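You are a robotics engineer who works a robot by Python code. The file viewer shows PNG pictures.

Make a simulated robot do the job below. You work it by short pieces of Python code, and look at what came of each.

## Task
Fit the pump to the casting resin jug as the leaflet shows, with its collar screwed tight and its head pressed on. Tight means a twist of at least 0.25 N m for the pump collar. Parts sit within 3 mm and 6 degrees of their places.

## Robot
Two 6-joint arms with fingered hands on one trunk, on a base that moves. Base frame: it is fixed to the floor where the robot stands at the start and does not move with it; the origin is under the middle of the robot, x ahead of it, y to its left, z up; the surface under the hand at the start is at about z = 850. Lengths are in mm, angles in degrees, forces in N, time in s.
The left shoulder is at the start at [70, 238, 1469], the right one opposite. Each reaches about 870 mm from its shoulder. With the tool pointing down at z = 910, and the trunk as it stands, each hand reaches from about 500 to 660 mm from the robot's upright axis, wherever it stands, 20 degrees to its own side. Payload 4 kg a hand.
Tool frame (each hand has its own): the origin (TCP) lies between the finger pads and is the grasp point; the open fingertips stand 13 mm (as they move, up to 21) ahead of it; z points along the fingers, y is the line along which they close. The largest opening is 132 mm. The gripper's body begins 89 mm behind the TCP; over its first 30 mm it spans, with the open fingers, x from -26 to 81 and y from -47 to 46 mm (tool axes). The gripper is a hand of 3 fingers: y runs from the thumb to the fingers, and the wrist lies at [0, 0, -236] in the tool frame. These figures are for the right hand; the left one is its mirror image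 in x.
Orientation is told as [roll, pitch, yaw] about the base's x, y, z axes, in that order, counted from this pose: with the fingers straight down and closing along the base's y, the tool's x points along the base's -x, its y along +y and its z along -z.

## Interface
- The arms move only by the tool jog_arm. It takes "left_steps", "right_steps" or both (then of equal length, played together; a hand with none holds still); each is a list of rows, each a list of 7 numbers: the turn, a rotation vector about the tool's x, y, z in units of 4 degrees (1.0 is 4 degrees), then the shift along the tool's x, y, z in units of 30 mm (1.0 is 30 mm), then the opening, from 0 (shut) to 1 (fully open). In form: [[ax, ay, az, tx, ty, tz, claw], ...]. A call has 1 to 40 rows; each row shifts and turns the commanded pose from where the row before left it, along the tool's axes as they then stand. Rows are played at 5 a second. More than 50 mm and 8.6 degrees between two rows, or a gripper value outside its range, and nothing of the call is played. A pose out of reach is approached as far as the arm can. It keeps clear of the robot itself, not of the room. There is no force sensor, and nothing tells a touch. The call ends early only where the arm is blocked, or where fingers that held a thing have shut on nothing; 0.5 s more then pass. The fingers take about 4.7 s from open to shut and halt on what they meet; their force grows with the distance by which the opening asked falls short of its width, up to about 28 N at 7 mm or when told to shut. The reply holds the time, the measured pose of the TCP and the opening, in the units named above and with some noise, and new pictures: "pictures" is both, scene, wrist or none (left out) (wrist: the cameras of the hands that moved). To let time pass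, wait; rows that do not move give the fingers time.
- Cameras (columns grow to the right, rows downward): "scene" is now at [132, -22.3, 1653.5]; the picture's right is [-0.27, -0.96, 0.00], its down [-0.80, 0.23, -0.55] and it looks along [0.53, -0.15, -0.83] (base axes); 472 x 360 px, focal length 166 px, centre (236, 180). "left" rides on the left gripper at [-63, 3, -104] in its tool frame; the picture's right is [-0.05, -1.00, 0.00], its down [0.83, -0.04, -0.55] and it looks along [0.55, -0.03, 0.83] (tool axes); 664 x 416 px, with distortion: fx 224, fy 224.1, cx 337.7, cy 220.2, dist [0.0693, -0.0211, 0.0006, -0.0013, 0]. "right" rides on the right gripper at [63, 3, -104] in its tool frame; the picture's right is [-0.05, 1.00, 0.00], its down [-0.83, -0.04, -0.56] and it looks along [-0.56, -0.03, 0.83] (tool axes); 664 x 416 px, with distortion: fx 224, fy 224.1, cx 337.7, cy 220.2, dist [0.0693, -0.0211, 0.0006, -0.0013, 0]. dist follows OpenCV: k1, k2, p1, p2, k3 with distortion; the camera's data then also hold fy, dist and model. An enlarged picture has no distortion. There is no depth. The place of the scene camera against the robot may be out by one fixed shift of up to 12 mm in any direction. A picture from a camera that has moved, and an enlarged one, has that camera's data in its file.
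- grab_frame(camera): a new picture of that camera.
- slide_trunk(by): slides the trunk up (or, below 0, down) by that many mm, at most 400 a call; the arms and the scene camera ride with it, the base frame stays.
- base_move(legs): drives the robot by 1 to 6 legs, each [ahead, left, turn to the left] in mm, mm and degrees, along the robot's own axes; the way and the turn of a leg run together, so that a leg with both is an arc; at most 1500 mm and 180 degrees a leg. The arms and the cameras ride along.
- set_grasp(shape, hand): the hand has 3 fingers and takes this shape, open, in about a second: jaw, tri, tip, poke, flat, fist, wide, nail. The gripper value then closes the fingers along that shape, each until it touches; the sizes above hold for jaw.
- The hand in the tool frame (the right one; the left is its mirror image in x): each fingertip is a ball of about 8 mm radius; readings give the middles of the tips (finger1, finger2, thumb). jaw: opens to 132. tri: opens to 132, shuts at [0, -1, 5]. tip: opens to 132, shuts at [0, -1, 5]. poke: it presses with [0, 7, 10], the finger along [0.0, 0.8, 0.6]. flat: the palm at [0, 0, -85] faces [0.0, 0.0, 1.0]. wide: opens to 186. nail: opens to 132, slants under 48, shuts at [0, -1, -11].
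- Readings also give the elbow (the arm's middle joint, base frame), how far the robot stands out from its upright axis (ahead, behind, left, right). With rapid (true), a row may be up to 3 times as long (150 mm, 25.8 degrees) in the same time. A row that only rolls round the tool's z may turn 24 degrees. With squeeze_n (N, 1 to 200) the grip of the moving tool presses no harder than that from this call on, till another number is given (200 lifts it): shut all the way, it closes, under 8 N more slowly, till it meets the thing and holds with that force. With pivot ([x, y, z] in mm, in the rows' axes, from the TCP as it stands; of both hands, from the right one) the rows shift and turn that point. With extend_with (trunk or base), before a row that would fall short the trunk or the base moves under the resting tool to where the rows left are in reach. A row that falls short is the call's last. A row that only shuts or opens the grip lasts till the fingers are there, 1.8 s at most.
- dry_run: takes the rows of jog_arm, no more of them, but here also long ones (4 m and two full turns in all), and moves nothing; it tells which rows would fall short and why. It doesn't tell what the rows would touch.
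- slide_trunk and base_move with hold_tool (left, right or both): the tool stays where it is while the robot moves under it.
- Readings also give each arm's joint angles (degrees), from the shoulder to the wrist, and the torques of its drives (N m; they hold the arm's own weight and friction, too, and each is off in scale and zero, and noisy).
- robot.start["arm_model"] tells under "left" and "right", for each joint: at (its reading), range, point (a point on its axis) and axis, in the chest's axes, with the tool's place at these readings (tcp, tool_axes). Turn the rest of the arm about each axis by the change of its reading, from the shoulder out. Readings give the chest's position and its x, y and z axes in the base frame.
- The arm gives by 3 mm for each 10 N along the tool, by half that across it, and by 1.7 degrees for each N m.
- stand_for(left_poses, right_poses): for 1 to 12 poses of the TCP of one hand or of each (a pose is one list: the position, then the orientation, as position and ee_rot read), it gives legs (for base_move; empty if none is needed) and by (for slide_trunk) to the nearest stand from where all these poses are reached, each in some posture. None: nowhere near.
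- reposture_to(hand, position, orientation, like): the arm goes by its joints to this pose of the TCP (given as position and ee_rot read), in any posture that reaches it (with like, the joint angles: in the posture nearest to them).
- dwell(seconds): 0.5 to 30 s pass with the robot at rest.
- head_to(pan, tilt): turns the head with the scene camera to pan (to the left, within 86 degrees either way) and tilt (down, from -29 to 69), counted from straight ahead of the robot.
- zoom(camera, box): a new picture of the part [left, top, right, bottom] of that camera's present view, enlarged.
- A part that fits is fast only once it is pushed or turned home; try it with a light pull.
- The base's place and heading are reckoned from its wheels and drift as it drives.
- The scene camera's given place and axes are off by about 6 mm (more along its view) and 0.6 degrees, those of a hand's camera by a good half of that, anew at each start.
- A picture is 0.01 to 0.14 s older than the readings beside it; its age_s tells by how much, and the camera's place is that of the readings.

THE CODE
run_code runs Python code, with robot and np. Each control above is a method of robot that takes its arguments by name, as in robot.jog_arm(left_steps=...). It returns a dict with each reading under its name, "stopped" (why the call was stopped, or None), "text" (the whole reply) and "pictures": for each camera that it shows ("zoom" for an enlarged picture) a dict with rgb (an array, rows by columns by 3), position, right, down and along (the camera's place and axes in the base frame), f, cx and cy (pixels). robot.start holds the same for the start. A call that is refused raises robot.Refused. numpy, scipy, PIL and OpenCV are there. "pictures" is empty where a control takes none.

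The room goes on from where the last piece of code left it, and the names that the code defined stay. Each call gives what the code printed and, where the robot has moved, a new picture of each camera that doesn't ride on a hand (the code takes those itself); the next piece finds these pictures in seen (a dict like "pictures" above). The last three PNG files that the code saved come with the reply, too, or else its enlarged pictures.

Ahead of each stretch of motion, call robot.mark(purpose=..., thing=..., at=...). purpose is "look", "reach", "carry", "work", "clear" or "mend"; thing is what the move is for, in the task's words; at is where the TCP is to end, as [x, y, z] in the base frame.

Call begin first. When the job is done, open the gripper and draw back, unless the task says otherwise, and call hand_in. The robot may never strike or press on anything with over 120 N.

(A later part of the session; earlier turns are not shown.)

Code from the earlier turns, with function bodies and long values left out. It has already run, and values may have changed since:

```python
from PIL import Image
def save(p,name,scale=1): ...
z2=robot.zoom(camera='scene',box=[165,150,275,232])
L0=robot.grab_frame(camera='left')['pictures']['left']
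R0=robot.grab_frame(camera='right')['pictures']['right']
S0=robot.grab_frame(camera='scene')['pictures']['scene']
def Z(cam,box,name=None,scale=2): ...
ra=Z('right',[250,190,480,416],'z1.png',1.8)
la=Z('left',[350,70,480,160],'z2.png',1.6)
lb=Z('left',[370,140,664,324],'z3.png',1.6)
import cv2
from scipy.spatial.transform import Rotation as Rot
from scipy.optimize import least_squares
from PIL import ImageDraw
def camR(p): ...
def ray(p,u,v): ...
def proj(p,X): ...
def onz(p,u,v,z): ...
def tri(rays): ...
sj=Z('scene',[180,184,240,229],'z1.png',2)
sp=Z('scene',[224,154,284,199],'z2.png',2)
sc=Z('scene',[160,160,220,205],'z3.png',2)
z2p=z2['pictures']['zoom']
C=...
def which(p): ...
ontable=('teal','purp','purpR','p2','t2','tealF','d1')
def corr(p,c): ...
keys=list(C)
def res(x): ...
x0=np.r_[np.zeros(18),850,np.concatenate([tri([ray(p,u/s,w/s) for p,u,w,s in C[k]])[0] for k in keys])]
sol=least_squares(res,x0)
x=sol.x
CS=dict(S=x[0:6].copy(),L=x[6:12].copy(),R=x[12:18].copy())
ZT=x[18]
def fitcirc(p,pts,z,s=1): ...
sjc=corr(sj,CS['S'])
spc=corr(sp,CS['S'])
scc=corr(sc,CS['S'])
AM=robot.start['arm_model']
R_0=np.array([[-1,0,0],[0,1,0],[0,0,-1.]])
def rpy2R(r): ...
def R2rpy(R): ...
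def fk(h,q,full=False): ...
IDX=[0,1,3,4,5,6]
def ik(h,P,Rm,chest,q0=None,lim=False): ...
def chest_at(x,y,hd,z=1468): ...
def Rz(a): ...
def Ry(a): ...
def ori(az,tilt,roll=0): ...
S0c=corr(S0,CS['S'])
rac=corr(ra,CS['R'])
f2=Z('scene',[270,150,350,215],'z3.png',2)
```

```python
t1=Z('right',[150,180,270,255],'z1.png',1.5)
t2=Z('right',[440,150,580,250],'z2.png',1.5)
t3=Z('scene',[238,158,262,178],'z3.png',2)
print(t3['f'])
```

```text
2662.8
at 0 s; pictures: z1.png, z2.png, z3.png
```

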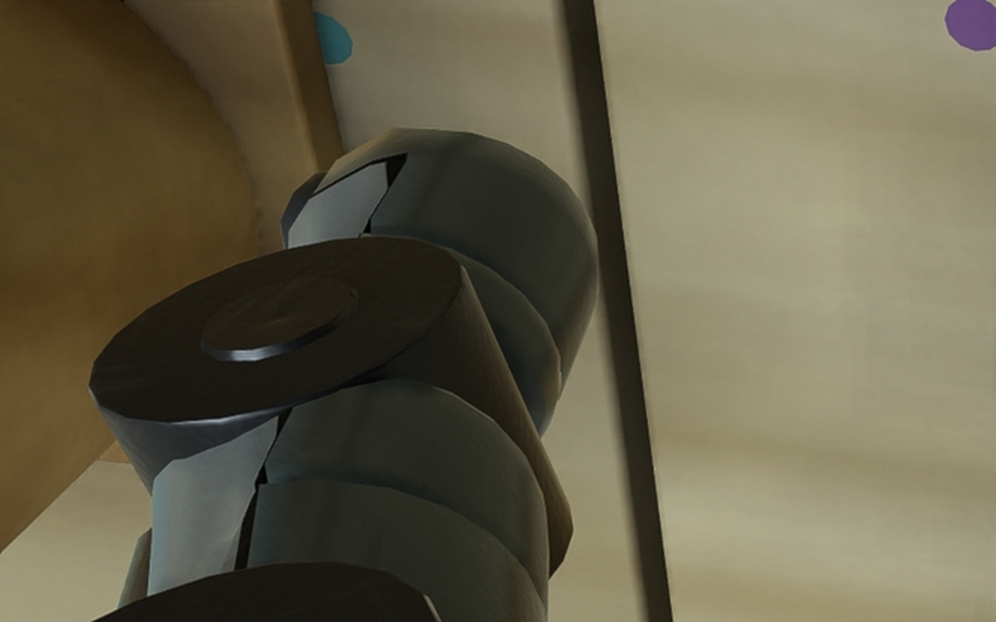

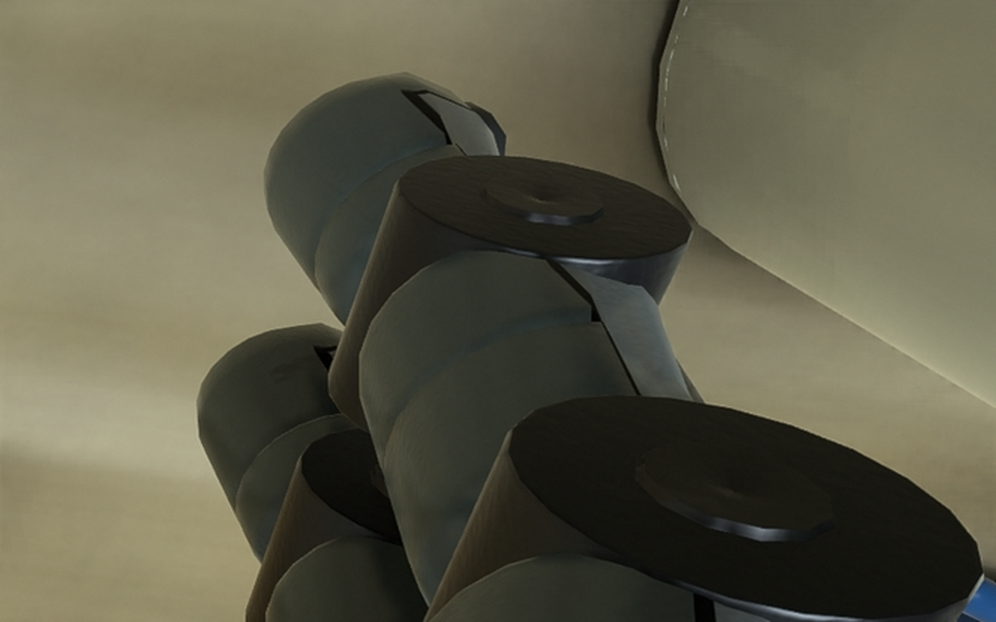

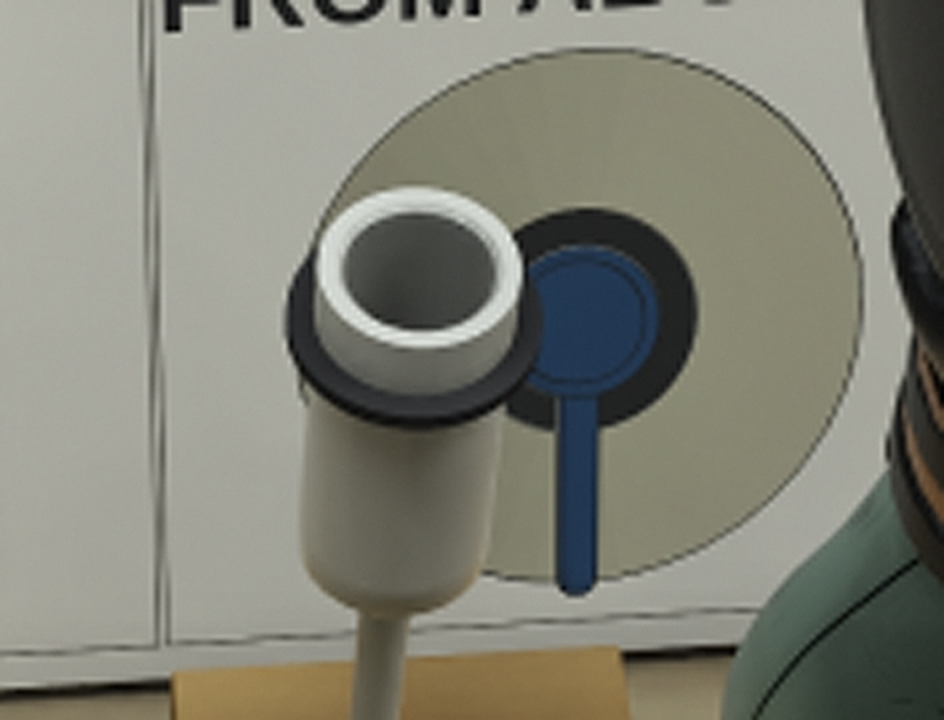

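```python
st=robot.start
def chest_now(s): return np.array(s['chest position'],float),np.array(s['chest axes'],float).T
ch=chest_now(st)
for h in('left','right'):
    p,R=fk(h,st[h+'_joint angles']);print(h,ch[0]+ch[1]@p,st[h+'_position'])
for tilt in (45,60,75,90):
    print('tilt',tilt)
    q=None
    for nm,P,az in [('body',(572,-216,1056),20),('up',(572,-216,1150),25),('over',(474,-5,1280),70),('in',(474,-5,1068),70),('pl',(553,-304,952),10),('plover',(474,-5,1185),70),('plin',(474,-5,1115),70)]:
        q,e,m=ik('right',P,ori(az,tilt),ch,q);print('  ',nm,q,round(e,1),round(m,1))
```

```text
left [ 603.31  157.96 1125.8 ] [606.8, 159.0, 1123.1]
right [ 453.66 -264.89  987.56] [457.1, -264.9, 986.9]
tilt 45
   body [   1.29    7.9     0.    107.25   21.88  -65.36 -108.35] 0.0 30.9
   up [   8.34   13.61    0.    116.5    28.9   -80.6  -104.84] 0.0 27.5
   over [  23.21  -25.88    0.    122.94   19.37 -124.73 -139.48] 0.0 -9.7
   in [   1.78  -17.29    0.    107.23   25.    -92.91 -156.95] 0.0 5.7
   pl [  -4.64   16.42    0.     92.59   25.87  -43.62 -103.5 ] 0.0 39.4
   plover [  10.56  -23.1     0.    119.02   20.14 -111.22 -148.64] 0.0 -0.1
   plin [   4.39  -19.68    0.    112.85   22.84 -100.32 -153.69] 0.0 3.3
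tilt 60
   body [  -6.42   10.54    0.    106.02   32.66  -42.62 -115.33] 0.0 33.5
   up [  -1.79   18.71    0.    117.59   36.87  -56.29 -107.18] 0.0 26.4
   over [  15.36  -14.58    0.    125.51   42.82 -108.03 -132.94] 0.0 7.0
   in [  -1.81   -8.52    0.    103.74   47.86  -80.85 -160.63] 0.0 11.4
   pl [  -9.53   16.34    0.     88.12   42.56  -21.09 -119.91] 0.0 39.3
   plover [   4.44  -12.05    0.    118.75   43.68  -95.86 -145.68] 0.0 11.0
   plin [  -0.25   -9.87    0.    110.62   45.83  -86.74 -154.56] 0.0 13.1
tilt 75
   body [ -10.24   10.77    0.     99.17   62.34  -22.71 -144.38] 0.0 27.6
   up [  -8.67   19.53    0.    113.42   51.3   -33.09 -121.7 ] 0.0 30.6
   over [   7.24   -6.31    0.    124.08   60.4   -88.73 -136.67] 0.0 16.7
   in [  -3.51   -3.33    0.     95.65   70.09  -71.62 -172.56] 0.0 -0.6
   pl [  -9.55   14.58    0.     77.21  131.72  -14.49 -210.5 ] 0.0 -38.5
   plover [  -0.84   -4.87    0.    114.24   63.6   -80.26 -152.52] 0.0 18.1
   plin [  -3.37   -3.89    0.    104.     67.16  -74.8  -164.34] 0.0 7.7
tilt 90
   body [  -9.27    9.22    0.     87.05  128.77  -23.7  -211.68] 0.0 -39.7
   up [ -10.74   16.71    0.    104.48   98.23  -21.1  -171.23] 0.0 0.8
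   over [   0.98   -3.23    0.    118.89   76.98  -74.28 -148.9 ] 0.0 19.8
   in [  -2.3    -1.62    0.     83.25   91.66  -70.07 -189.64] 0.0 -17.6
   pl [  -3.64   12.09    0.     58.5   165.29  -38.08 -246.12] 0.0 -74.1
   plover [  -3.68   -2.39    0.    106.     83.27  -71.14 -166.99] 0.0 5.0
   plin [  -3.81   -1.9     0.     93.45   88.23  -70.11 -180.39] 0.0 -8.4
at 0 s; pictures: none, as the robot has not moved
```

```python
robot.mark(purpose='reach',thing='pump body',at=[568,-217,1059])
st=robot.set_grasp(shape='tip',hand='right');print(st['text'])
r1=robot.grab_frame(camera='right')['pictures']['right'];save(r1,'r.png',1.5)
f1=Z('scene',[236,170,296,216],'z2.png',2)
```

```text
time_s: 0.9
left_position: [606.5, 159.0, 1123.0]
left_ee_rot: [0.1, 0.1, 0.1]
left_finger_gap: 131.9
left_shape: jaw
left_fingertips: [[-13.4, 73.8, 5.3], [12.4, 74.1, 5.1], [0.4, -75.0, 4.1]]
left_joint angles: [42.6, -10.2, 0.0, 72.0, -8.2, -114.8, 93.5]
left_joint torques: [15.85, -2.26, -3.38, 5.23, 0.15, 0.05, 0.13]
left_elbow: [303.3, 182.0, 1259.3]
right_position: [457.2, -265.1, 986.9]
right_ee_rot: [0.0, 0.1, 0.0]
right_finger_gap: 131.8
right_shape: tip
right_fingertips: [[12.6, 74.0, 5.0], [-11.6, 73.6, 5.5], [1.0, -75.3, 4.5]]
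right_joint angles: [8.0, 5.2, 0.0, 99.7, 5.4, -107.6, -89.1]
right_joint torques: [10.02, 1.72, 0.0, 5.29, 0.02, -0.02, 0.01]
right_elbow: [143.3, -267.2, 1153.6]
trunk travel left (down, up): [-915.0, 25.0]
robot x, y, heading: [2.9, -0.4, 0.1]
stands out: [694.0, 235.0, 301.0, 351.0]
chest position: [3.3, -0.9, 1468.1]
chest axes: [[1.0, 0.0, -0.0027], [0.0, 1.0, 0.0004], [0.0027, -0.0004, 1.0]]
head pan, tilt: [-15.7, 56.4]
at 1 s; pictures: scene, r.png, z2.png
```

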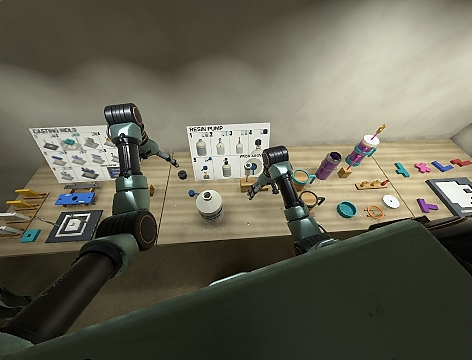

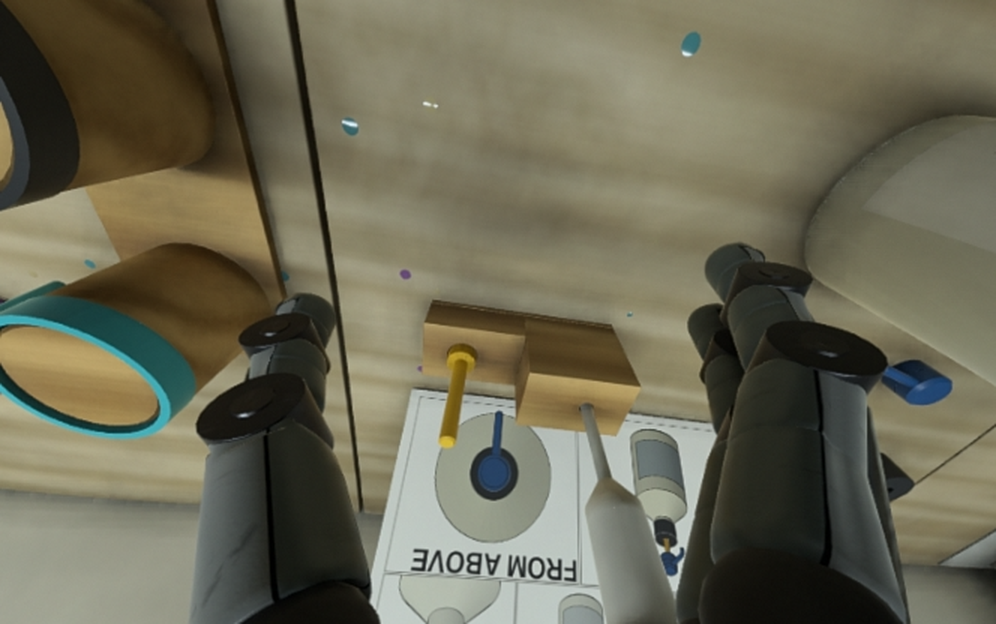

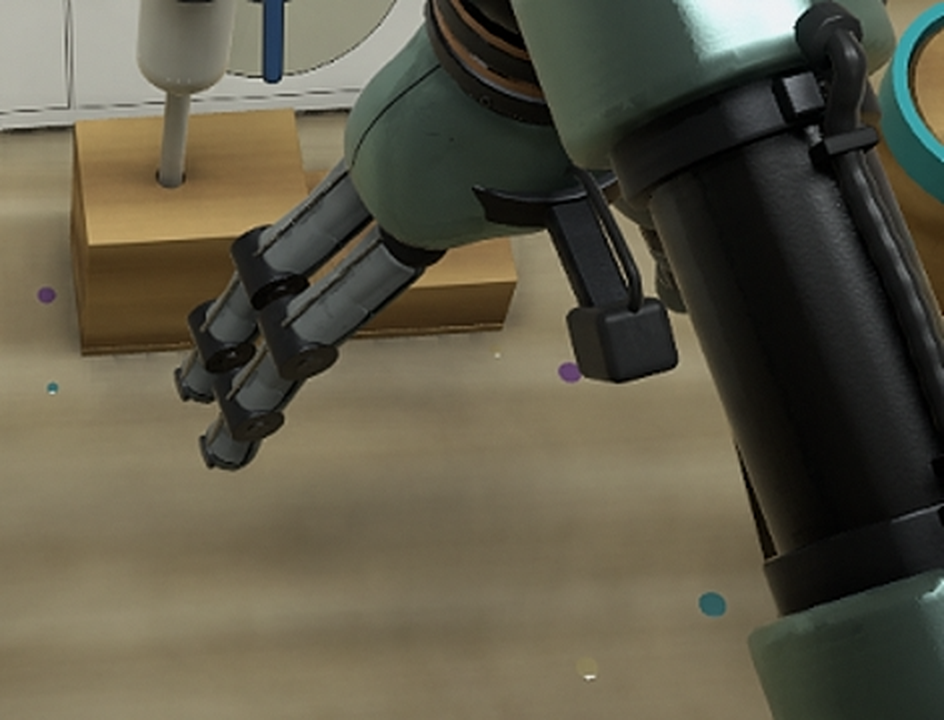

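```python
def chk(h,ch,L,q=None):
    for nm,P,Rm in L:
        q2,e,m=ik(h,P,Rm,ch,q);print('  ',nm,q2.round(0),round(e,1),round(m,1))
        if e<1:q=q2
for b in [(-130,-145,18,1493),(-130,-100,14,1493),(-130,-145,18,1468)]:
    print(b);ch=chest_at(*b)
    D=ori(-50,0)
    chk('right',ch,[('body',(572,-216,1061),D),('up',(572,-216,1150),D),('mid',(525,-110,1270),D),('over',(474,-5,1277),D),('half',(474,-5,1180),D),('in',(474,-5,1074),D)])
print(R2rpy(ori(-50,0)))
o=[0,0,-50]
print(robot.stand_for(right_poses=[[572,-216,1061]+o,[572,-216,1150]+o,[474,-5,1277]+o,[474,-5,1074]+o])['text'])
```

```text
(-130, -145, 18, 1493)
   body [ 50.   5.   0.  43.   3. -93. -25.] 0.0 22.1
   up [  52.    5.    0.   55.    3. -107.  -25.] 0.0 7.7
   mid [  59.   -8.    0.   64.   -5. -123.  -18.] 0.0 -8.3
   over [  61.  -21.    0.   60.  -12. -121.  -10.] 0.0 -6.4
   half [  52.  -21.    0.   57.  -14. -111.  -10.] 0.0 2.1
   in [ 48. -19.   0.  45. -13. -95.  -9.] 0.0 4.0
(-130, -100, 14, 1493)
   body [ 52.   4.   0.  38.   3. -91. -29.] 0.0 24.3
   up [  54.    5.    0.   52.    3. -106.  -29.] 0.0 9.4
   mid [  59.   -8.    0.   64.   -5. -123.  -22.] 0.0 -8.4
   over [  59.  -22.    0.   63.  -13. -123.  -14.] 0.0 -8.1
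   half [  50.  -22.    0.   61.  -15. -112.  -15.] 0.0 1.5
   in [ 45. -20.   0.  50. -14. -97. -13.] 0.0 3.4
(-130, -145, 18, 1468)
   body [ 50.   5.   0.  47.   3. -97. -25.] 0.0 17.6
   up [  53.    5.    0.   57.    3. -111.  -25.] 0.0 4.4
   mid [  62.   -8.    0.   63.   -5. -126.  -18.] 0.0 -10.5
   over [  64.  -21.    0.   59.  -11. -124.   -9.] 0.0 -8.7
   half [  54.  -21.    0.   59.  -13. -114.  -10.] 0.0 1.3
   in [ 48. -20.   0.  49. -13. -99.  -9.] 0.0 3.4
[  0.   0. -50.]
legs: [[150.0, 300.0, 0.0]]
by: 0.0
at 1 s; pictures: scene
```

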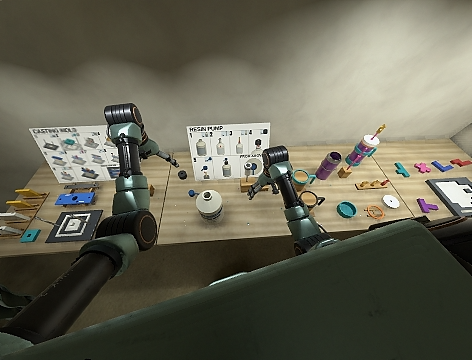

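```python
print('box floor',onz(L0,432/1.6,432/1.6,0),onz(L0,545/1.6,437/1.6,0),'base ring',onz(L0,515/1.6,380/1.6,200),onz(L0,625/1.6,398/1.6,200))
lf=Z('left',[200,220,480,416],'z1.png',1.5)
f2c=corr(f2,CS['S']);R0c=corr(R0,CS['R'])
print('mug1',tri([ray(f2c,374/2,289/2),ray(R0c,85/1.6,400/1.6)]))
print('mug2',onz(f2c,462/2,540/2,975),onz(f2c,358/2,515/2,975))
for b in [(-165,-130,15),(-175,-135,16),(-185,-140,16)]:
    print(b);D=ori(-50,0)
    chk('right',chest_at(*b,1468),[('body',(572,-216,1065),D),('up',(572,-216,1150),D),('over',(474,-5,1280),D)])
    chk('right',chest_at(*b,1490),[('body',(572,-216,1065),D),('mid',(540,-110,1260),D),('over',(474,-5,1280),D),('half',(474,-5,1180),D)])
```

```text
box floor [-639.93  612.57    0.  ] [-647.6    69.39    0.  ] base ring [-144.32  211.88  200.  ] [-206.8 -202.6  200. ]
mug1 (array([ 509.64, -493.04,  946.59]), [1.4, 1.4])
mug2 [ 371.92 -447.92  975.  ] [ 394.4  -412.12  975.  ]
(-165, -130, 15)
   body [ 69.   3.   0.  11.   1. -79. -28.] 5.3 8.8
   up [ 68.   3.   0.  30.   1. -97. -28.] 0.0 17.6
   over [  73.  -19.    0.   41.   -6. -115.   -9.] 0.0 -0.1
   body [ 67.   3.   0.  11.   1. -76. -28.] 9.4 8.8
   mid [  73.   -7.    0.   35.   -2. -108.  -19.] 0.0 6.9
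   over [  70.  -20.    0.   42.   -7. -113.   -9.] 0.0 1.5
   half [  62.  -19.    0.   39.   -9. -103.  -10.] 0.0 3.7
(-175, -135, 16)
   body [ 69.   4.   0.  11.   1. -78. -28.] 9.6 8.8
   up [ 73.   4.   0.  20.   1. -92. -28.] 0.0 17.6
   over [  76.  -18.    0.   36.   -5. -113.   -8.] 0.0 2.5
   body [ 67.   4.   0.  11.   2. -75. -28.] 13.7 8.8
   mid [  76.   -6.    0.   28.   -1. -105.  -19.] 0.0 10.4
   over [  73.  -18.    0.   37.   -6. -111.   -9.] 0.0 4.0
   half [  65.  -18.    0.   34.   -7. -100.   -9.] 0.0 5.2
(-185, -140, 16)
   body [ 69.   4.   0.  11.   1. -77. -28.] 16.6 8.8
   up [ 77.   4.   0.  11.   1. -87. -28.] 5.7 8.8
   over [  82.  -17.    0.   24.   -3. -107.   -8.] 0.0 5.6
   body [ 68.   4.   0.  11.   1. -74. -28.] 20.6 8.8
   mid [ 85.  -6.   0.  11.  -0. -95. -18.] 2.5 8.8
   over [  79.  -17.    0.   26.   -3. -105.   -8.] 0.0 5.5
   half [ 73. -17.   0.  20.  -5. -93.  -8.] 0.0 5.8
at 1 s; pictures: z1.png
```

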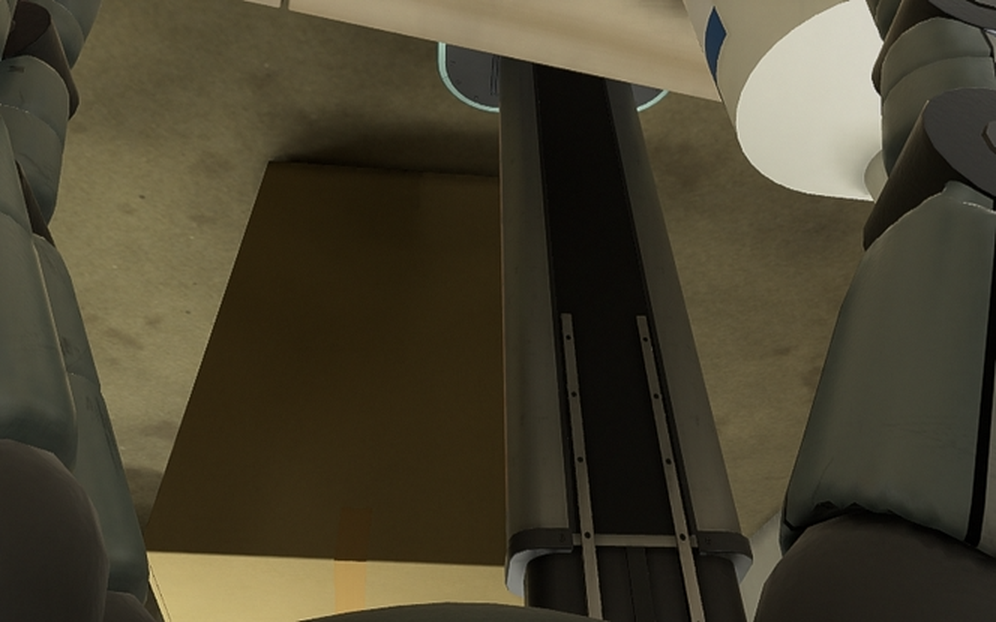

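```python
for b in [(-145,-212,22),(-150,-215,23),(-140,-230,24)]:
    print(b);D=ori(-70,0)
    chk('right',chest_at(*b,1468),[('body',(572,-216,1065),D),('up',(572,-216,1150),D),('mid',(545,-110,1250),D),('over',(474,-5,1280),D),('half',(474,-5,1200),D)])
    for tz in (1262,1230):
        chk('right',chest_at(*b,tz),[('pre',(500,-309,960),ori(5,90,180)),('pl',(553,-304,948),ori(5,90,180)),('plup',(553,-304,1020),ori(5,90,180)),('over',(474,-5,1175),ori(65,90,180)),('in',(474,-5,1110),ori(65,90,180))],q=[20,0,0,90,-40,-30,130])
```

```text
(-145, -212, 22)
   body [ 56.   3.   0.  38.   2. -93.  -1.] 0.0 21.7
   up [  58.    4.    0.   49.    2. -107.   -1.] 0.0 8.3
   mid [  71.   -7.    0.   41.   -3. -112.    8.] 0.0 2.7
   over [  74.  -20.    0.   39.   -6. -114.   19.] 0.0 1.1
   half [  66.  -20.    0.   40.   -8. -107.   18.] 0.0 3.2
   pre [-14.   6.   0. 112. -62. -21. 157.] 0.0 14.8
   pl [ -5.   8.   0. 101. -64. -19. 161.] 0.0 10.6
   plup [ -3.  10.   0. 112. -39. -28. 137.] 0.0 31.8
   over [ 24.  -8.   0. 108.  47. -59.  51.] 0.0 14.8
   in [ 18.  -7.   0. 103.  54. -53.  41.] 0.0 15.5
   pre [-13.   7.   0. 117. -50. -24. 145.] 0.0 26.9
   pl [ -4.   9.   0. 106. -51. -23. 148.] 0.0 23.9
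   plup [ -2.  11.   0. 116. -33. -33. 130.] 0.0 27.6
   over [ 28.  -8.   0. 109.  45. -62.  56.] 0.0 14.6
   in [ 21.  -8.   0. 106.  51. -56.  46.] 0.0 15.1
(-150, -215, 23)
   body [ 56.   4.   0.  36.   2. -93.  -1.] 0.0 22.3
   up [  58.    5.    0.   48.    3. -106.   -0.] 0.0 8.7
   mid [  72.   -6.    0.   40.   -2. -112.    8.] 0.0 3.3
   over [  75.  -18.    0.   38.   -5. -113.   19.] 0.0 1.6
   half [  67.  -19.    0.   39.   -7. -106.   18.] 0.0 4.4
   pre [-14.   7.   0. 112. -63. -22. 159.] 0.0 13.1
   pl [ -5.   9.   0. 101. -65. -21. 163.] 0.0 9.1
   plup [ -3.  12.   0. 112. -40. -29. 139.] 0.0 32.1
   over [ 25.  -6.   0. 107.  48. -58.  52.] 0.0 16.6
   in [ 19.  -6.   0. 103.  55. -52.  42.] 0.0 17.1
   pre [-13.   8.   0. 117. -51. -26. 147.] 0.0 24.8
   pl [ -4.  10.   0. 106. -52. -24. 150.] 0.0 21.8
   plup [ -1.  13.   0. 116. -34. -34. 132.] 0.0 27.9
   over [ 28.  -7.   0. 109.  45. -61.  56.] 0.0 16.4
   in [ 21.  -6.   0. 105.  51. -55.  47.] 0.0 16.8
(-140, -230, 24)
   body [ 53.   4.   0.  42.   2. -95.   1.] 0.0 19.5
   up [  56.    4.    0.   52.    3. -108.    1.] 0.0 6.6
   mid [  70.   -7.    0.   44.   -3. -114.    9.] 0.0 1.4
   over [  74.  -19.    0.   39.   -6. -114.   20.] 0.0 0.9
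   half [  66.  -19.    0.   40.   -8. -107.   19.] 0.0 3.6
   pre [-15.   5.   0. 113. -66. -22. 159.] 0.0 13.3
   pl [ -6.   7.   0. 102. -67. -21. 163.] 0.0 9.3
   plup [ -4.   9.   0. 114. -43. -29. 138.] 0.0 30.4
   over [ 24.  -9.   0. 109.  45. -58.  52.] 0.0 14.2
   in [ 17.  -8.   0. 104.  52. -52.  42.] 0.0 15.0
   pre [-15.   5.   0. 118. -54. -25. 146.] 0.0 25.6
   pl [ -6.   8.   0. 108. -54. -24. 150.] 0.0 21.9
   plup [ -3.  10.   0. 118. -36. -34. 132.] 0.0 26.1
   over [ 27.  -9.   0. 110.  42. -62.  56.] 0.0 13.9
   in [ 20.  -8.   0. 107.  48. -55.  47.] 0.0 14.5
at 1 s; pictures: none, as the robot has not moved
```

```python
def leg_to(s,x,y,hd):
    x0,y0,h0=s['robot x, y, heading'];th=hd-h0
    d=Rz(-(h0+th/2))@np.array([x-x0,y-y0,0]);k=1 if abs(th)<1e-3 else np.radians(th/2)/np.sin(np.radians(th/2))
    return [float(d[0]*k),float(d[1]*k),float(th)]
LM0={k:X.copy() for k,X in zip(keys,x[19:].reshape(-1,3))}
lab0=Z('scene',[194,198,228,226],'z1.png',2)
robot.mark(purpose='reach',thing='pump body',at=[572,-216,1065])
lg=leg_to(st,-153,-218,23);print(lg)
st=robot.base_move(legs=[lg]);print(st['text'])
L1=robot.grab_frame(camera='left')['pictures']['left'];R1=robot.grab_frame(camera='right')['pictures']['right'];S1=robot.grab_frame(camera='scene')['pictures']['scene']
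save(L1,'l.png',1.5);save(R1,'r.png',1.5)
```

```text
[-197.62437247327068, -183.19583204296902, 22.9]
time_s: 3.0
left_position: [340.8, 167.6, 1122.8]
left_ee_rot: [-0.1, 0.2, 22.9]
left_finger_gap: 131.9
left_shape: jaw
left_fingertips: [[-13.4, 73.8, 5.3], [12.4, 74.1, 5.1], [0.4, -75.0, 4.1]]
left_joint angles: [42.7, -10.1, 0.0, 71.7, -8.2, -114.6, 93.5]
left_joint torques: [15.61, -2.55, -3.28, 5.54, 0.1, -0.05, 0.05]
left_elbow: [51.3, 71.1, 1257.5]
right_position: [366.6, -279.7, 985.3]
right_ee_rot: [-0.1, 0.2, 22.8]
right_finger_gap: 131.8
right_shape: tip
right_fingertips: [[12.6, 74.0, 5.0], [-11.6, 73.6, 5.5], [1.0, -75.3, 4.5]]
right_joint angles: [8.2, 5.2, 0.0, 99.5, 5.4, -107.5, -89.1]
right_joint torques: [9.42, 2.44, 0.26, 5.84, 0.1, -0.1, 0.04]
right_elbow: [76.6, -407.6, 1156.2]
trunk travel left (down, up): [-915.0, 25.0]
robot x, y, heading: [-156.8, -212.1, 22.7]
stands out: [697.0, 268.0, 303.0, 349.0]
chest position: [-154.0, -210.9, 1468.1]
chest axes: [[0.9222, 0.3868, -0.0047], [-0.3868, 0.9222, -0.0013], [0.0039, 0.003, 1.0]]
head pan, tilt: [-15.7, 56.4]
at 3 s; pictures: scene, z1.png, l.png, r.png
```

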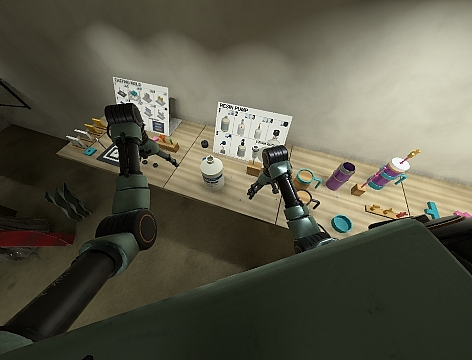

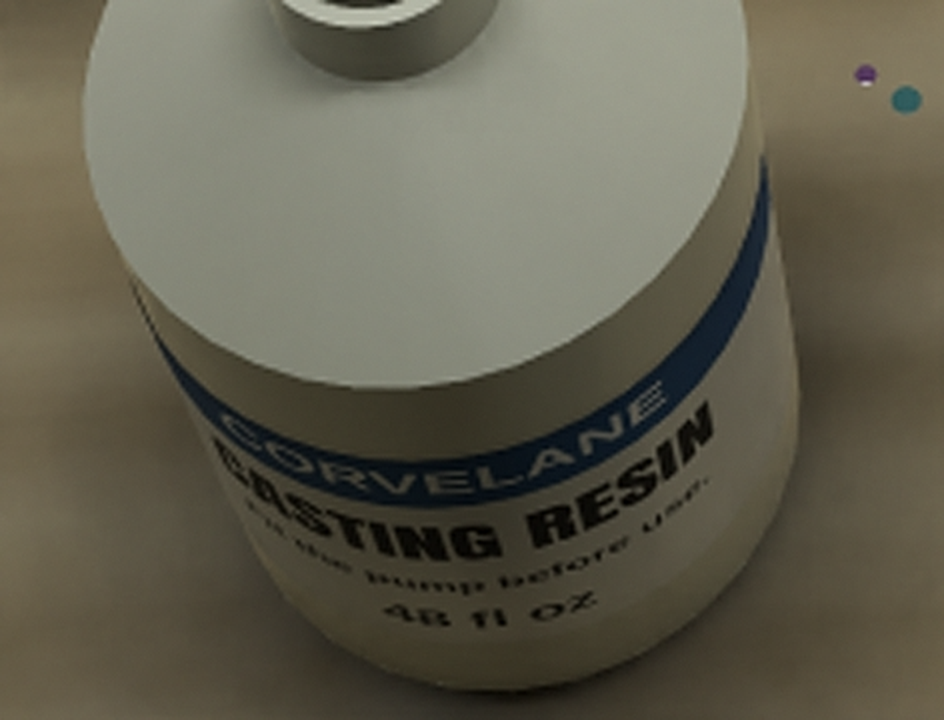

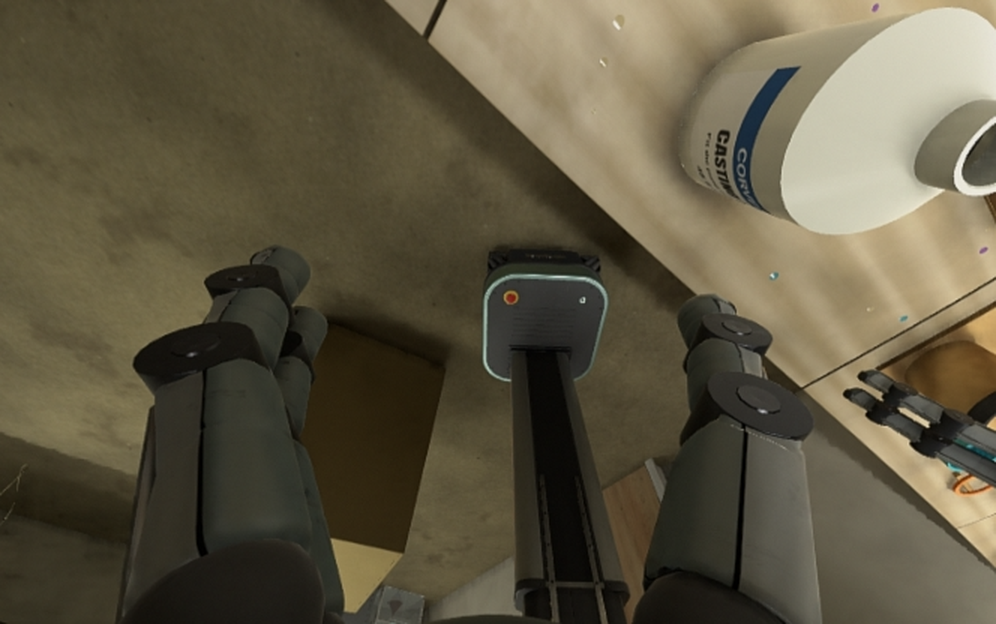

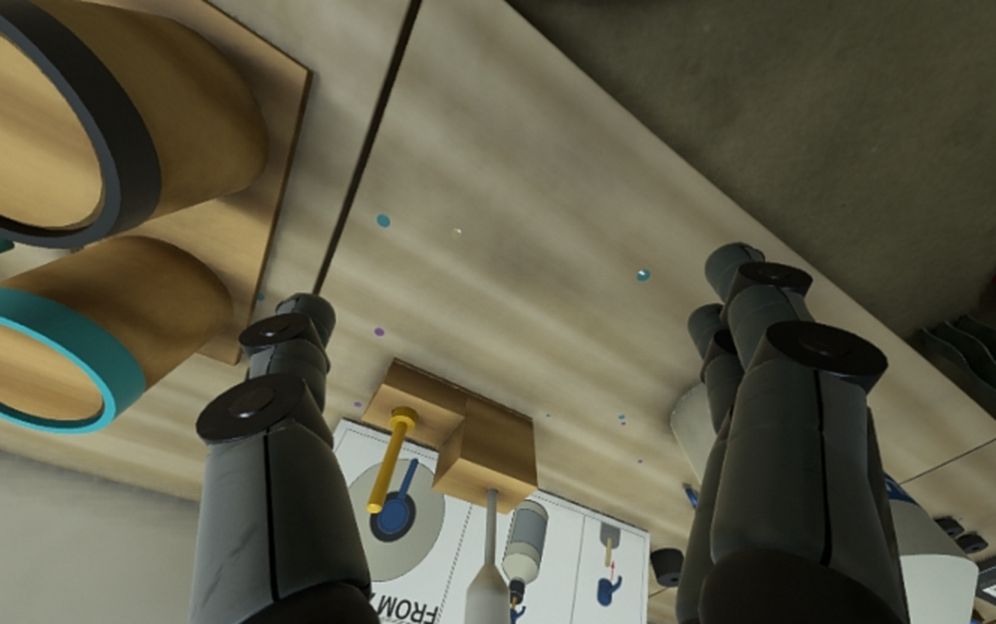

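```python
def ZA(cam,X,w,name=None,scale=2,c=None):
    "zoom about the 3D point X, box w px wide"
    full=robot.grab_frame(camera=cam)['pictures'][cam];H,W=full['rgb'].shape[:2]
    u,v=proj(corr(full,CS[cam[0].upper()]),X)[0];h=w*H/W
    u=np.clip(u,w/2,W-w/2);v=np.clip(v,h/2,H-h/2)
    return Z(cam,[u-w/2,v-h/2,u+w/2,v+h/2],name,scale)
def circ(c,r,ax=(0,0,1),n=90):
    ax=np.array(ax,float);ax/=np.linalg.norm(ax);a=np.cross([0,1,0],ax);a/=np.linalg.norm(a);b=np.cross(ax,a)
    t=np.linspace(0,2*np.pi,n,endpoint=False);return np.array(c)+r*(np.outer(np.cos(t),a)+np.outer(np.sin(t),b))
def over(p,pts,name,scale=2,rad=1):
    im=Image.fromarray(p['rgb'].astype('uint8'));im=im.resize((int(im.width*scale),int(im.height*scale)),Image.LANCZOS);d=ImageDraw.Draw(im)
    for u,v in proj(p,np.vstack(pts))*scale: d.ellipse([u-rad,v-rad,u+rad-1,v+rad-1],fill=(255,0,0))
    im.save(name)
s1a=Z('scene',[195,140,275,200]);r1a=Z('right',[225,130,475,416]);l1a=Z('left',[390,0,664,230])
P=list(LM0.values())
over(corr(s1a,CS['S']),P,'z1.png',2.4,2);over(corr(r1a,CS['R']),P,'z2.png',2,2);over(corr(l1a,CS['L']),P,'z3.png',2,2)
print({k:v for k,v in S1.items() if k!='rgb'})
```

```text
{'position': array([ -26.8, -181.4, 1653.2]), 'right': array([ 0.12, -0.99,  0.  ]), 'down': array([-0.83, -0.1 , -0.55]), 'along': array([ 0.55,  0.07, -0.84]), 'f': 166.4, 'cx': 236.0, 'cy': 180.0, 'age_s': 0.037}
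at 3 s; pictures: z1.png, z2.png, z3.png
```

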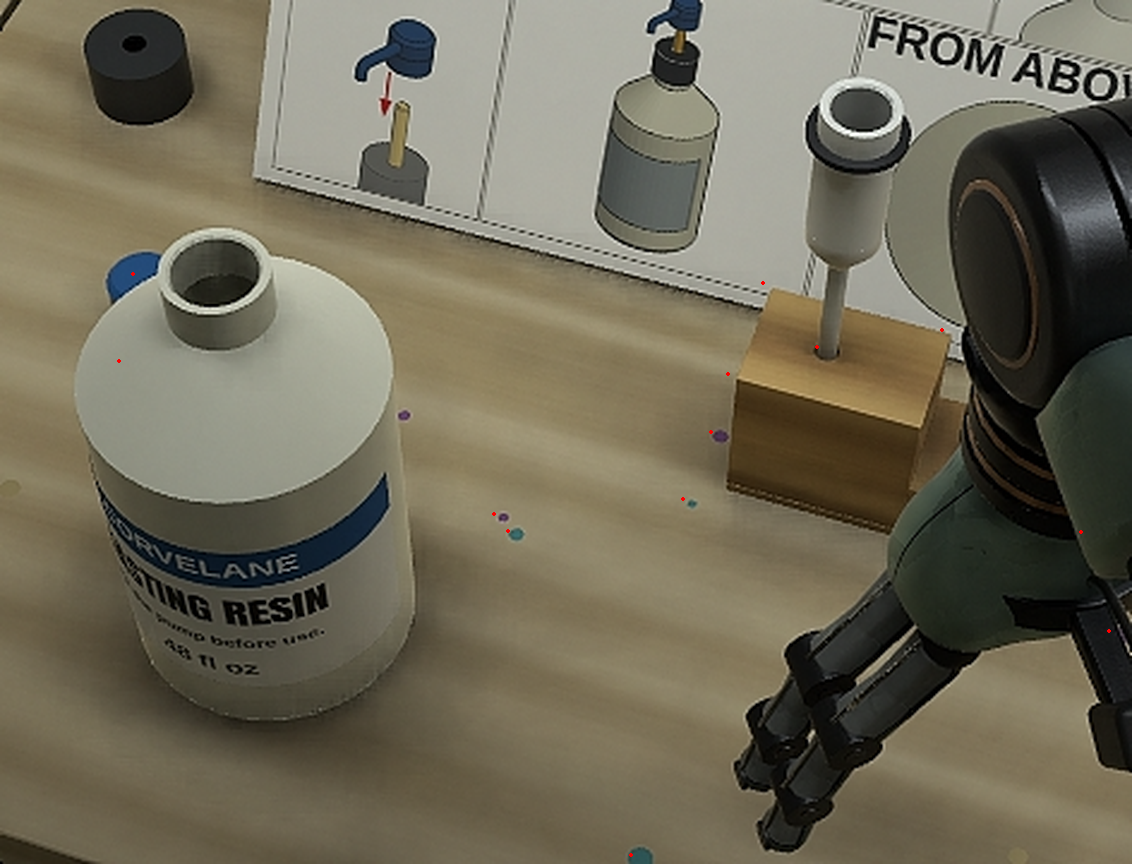

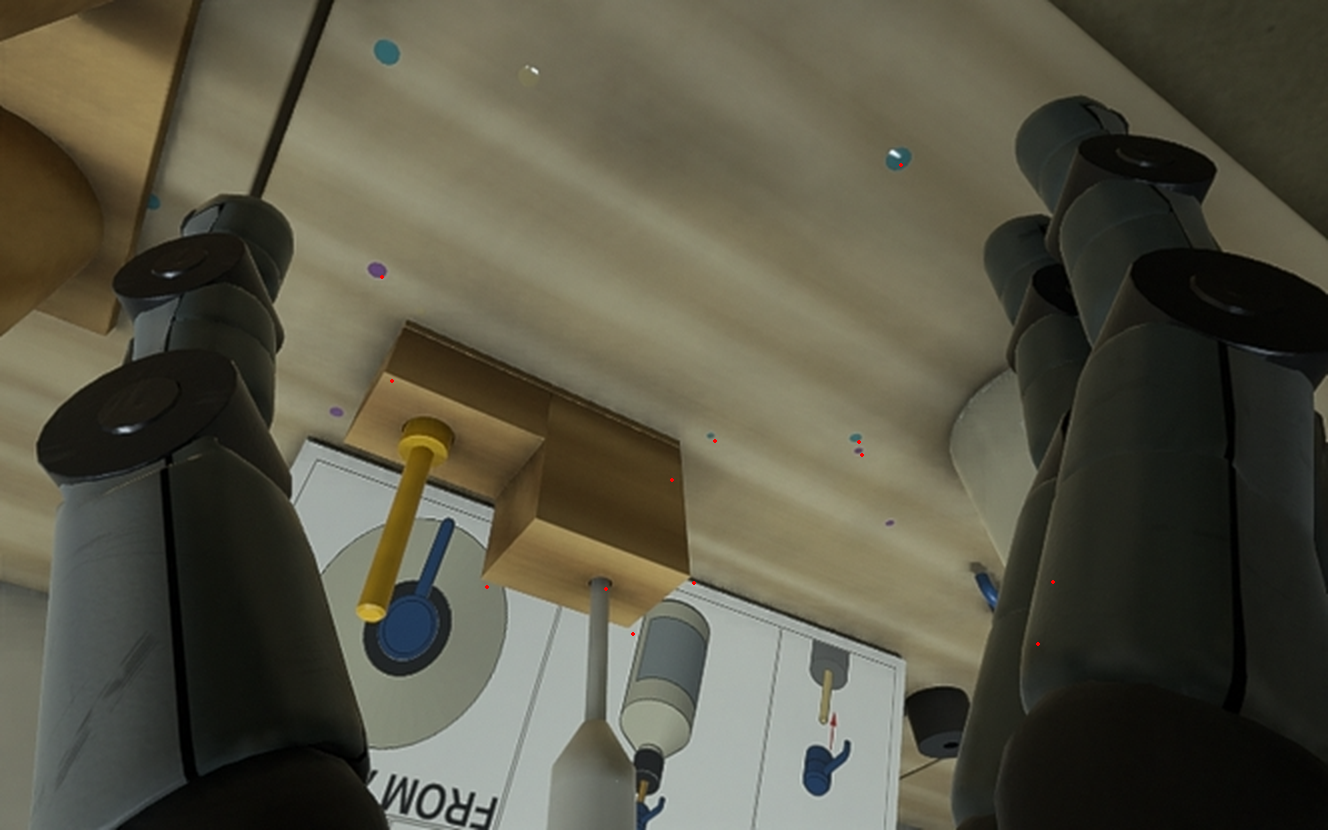

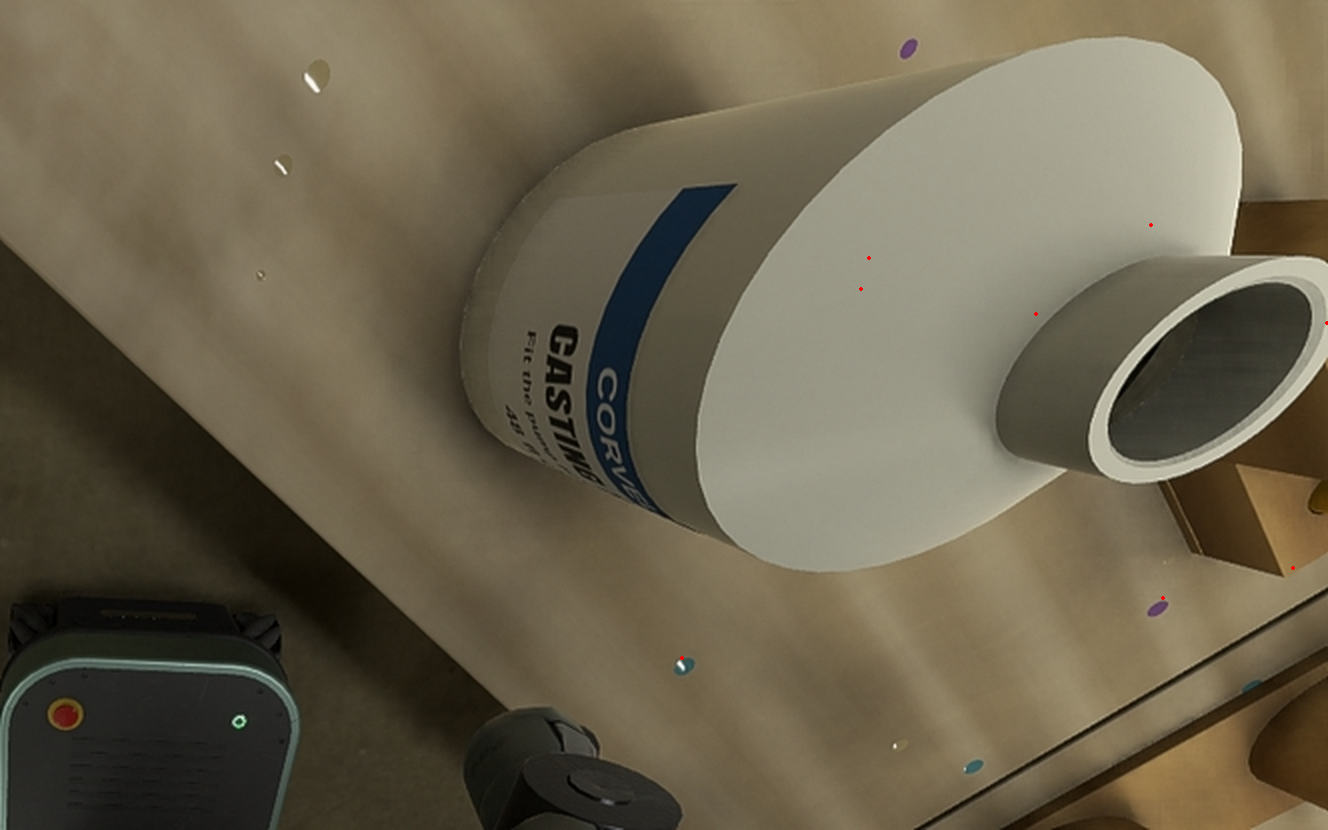

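```python
OBS=[] # key,cam,stand,pic,u,v
for k,v in C.items():
    for p,u,w,s in v: OBS.append((k,which(p),0,p,u/s,w/s))
def add(cam,stand,p,s,**kw):
    for k,(u,v) in kw.items(): OBS.append((k,cam,stand,p,u/s,v/s))
add('S',1,s1a,2.4,teal=(691.5,503.5),purp=(720,436),tube=(828,353),FL=(736,378),BL=(771,290),BR=(950,335),p2=(503,517.5),t2=(516,534.5),tealF=(640,857),neck=(215,270.5),btop=(861,107.5),col=(134,43.5),FR=(920,427))
add('R',1,r1a,2,teal=(710.5,435.5),purpR=(377,270),tube=(600,583),FL=(690,577),BL=(629,627),BR=(481,577),lowFR=(385,372),p2=(858,450.5),t2=(855.5,437.5),tealF=(898.5,158.5),ptop=(371.5,613.5),tealR=(386.5,52),FR=(537,519),col=(943,744),p3=(889.5,522.5))
add('L',1,l1a,2,purpR=(1157.5,608.5),tealF=(684,666),tealR=(973,766.5),p3=(908.5,48.5),lowFR=(1283,576))
add('S',0,sj,2,neck=(425,177.5));add('S',0,sp,2,btop=(383.5,181));add('S',0,sc,2,col=(345,218.5))
add('R',0,ra,1.8,ptop=(373,355.5),FR=(561,200));add('R',0,R0,1.6,tealR=(373,134));add('L',0,lb,1.6,tealR=(767,342),p3=(339,14.5))
TAB={'teal','purp','purpR','p2','t2','tealF','d1','tealR','p3'}
def pose(s,h): return np.array(s[h+'_position'],float),rpy2R(s[h+'_ee_rot'])
p_,R_=pose(st,'right')
sA=robot.start;pA,RA=pose(sA,'right');tips=[pA+RA@np.array(t) for t in sA['right_fingertips']]
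def reseat(p,q):
    p=dict(p)
    for k in('position','right','down','along'):p[k]=q[k]
    return p
BALL=[('R',reseat(t1,R0),tips[2],np.array([(445,130),(500,141),(545,168),(575,195),(592,230),(598,265)])/1.5),
('R',reseat(t2,R0),tips[0],np.array([(403,72),(350,82),(310,103),(280,131),(266,165)])/1.5),
('R',reseat(t2,R0),tips[1],np.array([(320,323),(270,329),(230,350),(205,378),(196,410)])/1.5)]
def shiftcam(p,d):
    q=dict(p);Rm=Rz(d[2]);c=np.array([500,-100,0.])
    q['position']=Rm@(np.array(p['position'])-c)+c+[d[0],d[1],0]
    for k in('right','down','along'):q[k]=Rm@np.array(p[k])
    return q
def BA(cur):
    ks=sorted({o[0] for o in OBS});stands=sorted({o[2] for o in OBS}-{cur});ns=len(stands)
    def unpack(x):
        D={cur:np.zeros(3)};D.update({s:x[20+3*i:23+3*i] for i,s in enumerate(stands)})
        return dict(S=x[0:6],L=x[6:12],R=x[12:18]),x[18],x[19],D,dict(zip(ks,x[20+3*ns:].reshape(-1,3)))
    def f(x):
        cs,zt,rb_,D,P=unpack(x);r=list(cs['S'][:3]/8)+list(cs['S'][3:]/0.4)
        for n in 'LR': r+=list(cs[n][:3]/2.2)+list(cs[n][3:]/0.25)
        r+=[(zt-850)/4,(rb_-8)/.5];cache={}
        for k,c,s,p,u,v in OBS:
            if id(p) not in cache: cache[id(p)]=shiftcam(corr(p,cs[c]),D[s])
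            q=cache[id(p)];sg=np.hypot(.5,.5*p['f']/np.linalg.norm(P[k]-q['position']))
            r+=list((proj(q,P[k])[0]-[u,v])/sg)
        for k in ks:
            if k in TAB:r.append((P[k][2]-zt-.5)/.3)
        for c,p,X,uv in BALL:
            q=corr(p,cs[c])
            for u,v in uv:
                o,d=ray(q,u,v);r.append((np.linalg.norm(np.cross(X-o,d))-rb_)/1.0)
        return np.array(r)
    x0=np.r_[np.zeros(18),850,8,np.zeros(3*ns),np.concatenate([tri([ray(o[3],o[4],o[5]) for o in OBS if o[0]==k])[0] for k in ks])]
    s=least_squares(f,x0,loss='soft_l1');print('rms',s.fun.std(),np.abs(s.fun).max(),s.fun[-16:]);return unpack(s.x)
CS,ZT,rb_,DR,LM=BA(1)
print(CS,ZT,rb_,DR)
for k in('neck','btop','tube','ptop','col','head','FL','FR','BL','BR','lowFR'):print(k,LM[k])
```

```text
rms 0.5356725170729567 2.296972200274894 [ 0.14 -0.07 -0.22  0.05  0.15  0.36 -0.27 -0.31 -0.13  0.26  0.36  0.58  0.1  -0.17 -0.19 -0.29]
{'S': array([ 7.52, -4.19, -6.51, -0.01,  0.37,  0.49]), 'L': array([ 0.39,  1.3 , -0.13, -0.12,  0.15,  0.14]), 'R': array([-2.91, -0.64,  0.75, -0.41,  0.06, -0.03])} 848.9887753044218 8.066248559978767 {1: array([0., 0., 0.]), 0: array([-0.3 , -3.19, -0.39])}
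neck [ 476.53  -10.21 1055.46]
btop [ 569.88 -221.85 1062.77]
tube [ 571.28 -222.36  924.55]
ptop [ 550.94 -310.14  965.08]
col [760.38 107.99 874.44]
head [620.15  73.95 874.84]
FL [ 553.71 -187.67  924.87]
FR [ 538.06 -260.26  924.48]
BL [ 601.88 -198.51  924.68]
BR [ 585.19 -271.44  924.95]
lowFR [ 520.45 -333.99  884.23]
at 3 s; pictures: none, as the robot has not moved
```

```python
from scipy.interpolate import PchipInterpolator
from scipy.spatial.transform import RotationSpline, Slerp
GR={'left':1.0,'right':1.0}
def path(h,wps,s=None,vmax=36,wmax=7.5,n=None,start=None):
    "wps: list of (P,R or None,gap mm or None); returns poses"
    P0,R0_=start if start is not None else pose(s or st,h)
    Ps=[P0];Rs=[R0_];Gs=[GR[h]*132]
    for P,R,g in wps: Ps.append(np.array(P,float));Rs.append(Rs[-1] if R is None else R);Gs.append(Gs[-1] if g is None else g)
    cost=[max(np.linalg.norm(Ps[i+1]-Ps[i])/vmax,np.degrees(Rot.from_matrix(Rs[i].T@Rs[i+1]).magnitude())/wmax,.05) for i in range(len(wps))]
    T=np.r_[0,np.cumsum(cost)];fp=PchipInterpolator(T,np.array(Ps));fr=Slerp(T,Rot.from_matrix(np.array(Rs)))
    tt=np.linspace(0,T[-1],400);Q=fr(tt)
    c=np.maximum(np.linalg.norm(np.diff(fp(tt),axis=0),axis=1)/vmax,np.degrees((Q[:-1].inv()*Q[1:]).magnitude())/wmax)+1e-9;cc=np.r_[0,np.cumsum(c)]
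    if n is None: n=max(1,int(np.ceil(cc[-1]+(1.4 if cc[-1]>1 else 0))))
    w=np.ones(n)
    if n>=5: w[[0,-1]]=.45;w[[1,-2]]=.85
    elif n>=3: w[[0,-1]]=.6
    ts=np.clip(np.interp(np.cumsum(w)/w.sum()*cc[-1],cc,tt),0,T[-1])
    return [(P0,R0_,Gs[0])]+[(fp(t),fr(t).as_matrix(),np.interp(t,T,Gs)) for t in ts]
def rows(ps):
    return [[float(v) for v in np.r_[np.degrees(Rot.from_matrix(a[1].T@b[1]).as_rotvec())/4,a[1].T@(b[0]-a[0])/30,np.clip(b[2]/132,0,1)]] for a,b in zip(ps,ps[1:])]
def margins(h,ps,ch=None,show=False,q=None):
    q=st[h+'_joint angles'] if q is None else q;ch=ch or chest_now(st);out=[]
    for P,R,g in ps:
        q,e,m=ik(h,P,R,ch,q);out.append(round(m,1) if e<1 else -99)
        if show: print(P.round(0),q.round(0),out[-1])
    return out
def brief(h):
    print(st['stopped'],'t',st['time_s'],h,st[h+'_position'],st[h+'_ee_rot'],'gap',st[h+'_finger_gap'],'\n tips',st[h+'_fingertips'],'\n q',st[h+'_joint angles'],'tq',st[h+'_joint torques'],'chest',st['chest position'])
def play(h,ps,**kw):
    global st
    r=rows(ps);st=robot.jog_arm(**{h+'_steps':r},**kw);GR[h]=r[-1][-1];brief(h)
    if st['stopped']: print(st['text'])
def go(h,wps,vmax=36,wmax=7.5,n=None,**kw): play(h,path(h,wps,vmax=vmax,wmax=wmax,n=n),**kw)
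D=ori(-70,0)
ps=path('right',[((480,-248,1072),ori(-25,0),85),((570.5,-222,1100),D,56)])
print(len(ps),margins('right',ps));print(robot.dry_run(right_steps=rows(ps))['text'])
```

```text
15 [7.8, 6.8, 5.2, 3.8, 2.8, 2.4, 2.4, 3.1, 4.1, 5.4, 7.0, 9.1, 11.6, 14.4, 16.1]
every row is in reach
right fingertips at the last pose, as now bent (base frame): [[633.0, -189.0, 1098.0], [641.0, -212.0, 1098.0], [497.0, -251.0, 1098.0]]
at 3 s; pictures: scene
```

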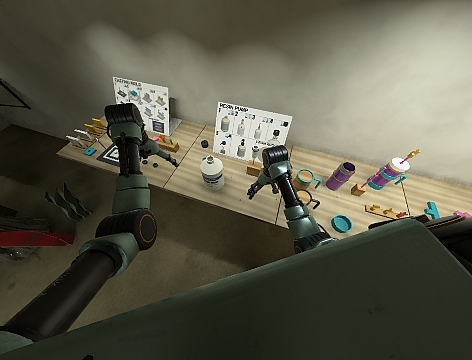

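```python
ps=path('right',[((488,-247,1088),ori(-28,0),76),((570.5,-222,1104),D,54)],n=16)
print(margins('right',ps))
for P,R,g in ps[7:]:
    t=P+R@np.array([-12,g/2+12,12]);print(round(np.hypot(max(0,np.linalg.norm(t[:2]-[570,-222])-18),max(0,t[2]-1063))-8),end=' ')
dr=robot.dry_run(right_steps=rows(ps))['text'];print(dr)
if dr.startswith('every'):
    play('right',ps)
    ra2=ZA('right',LM['btop'],300,'z1.png',1.8);sb2=ZA('scene',LM['btop']+[0,0,10],36,'z2.png',2)
```

```text
[7.8, 6.7, 4.9, 3.1, 1.8, 0.9, 0.4, 0.5, 1.1, 2.2, 3.6, 5.2, 7.0, 9.1, 11.5, 14.0, 15.5]
54 37 22 13 13 16 19 22 26 29 every row is in reach
right fingertips at the last pose, as now bent (base frame): [[633.0, -189.0, 1102.0], [641.0, -212.0, 1102.0], [497.0, -251.0, 1102.0]]
None t 7.2 right [568.8, -225.6, 1105.1] [0.0, 0.3, -69.9] gap 53.1 
 tips [[12.0, 35.1, 4.9], [-11.9, 34.9, 5.5], [0.3, -36.2, 4.1]] 
 q [54.9, 5.5, 0.0, 46.7, 3.4, -101.5, -1.0] tq [19.22, 1.5, 0.24, 5.85, 0.09, -0.09, 0.05] chest [-154.2, -213.7, 1469.7]
at 7 s; pictures: scene, z1.png, z2.png
```

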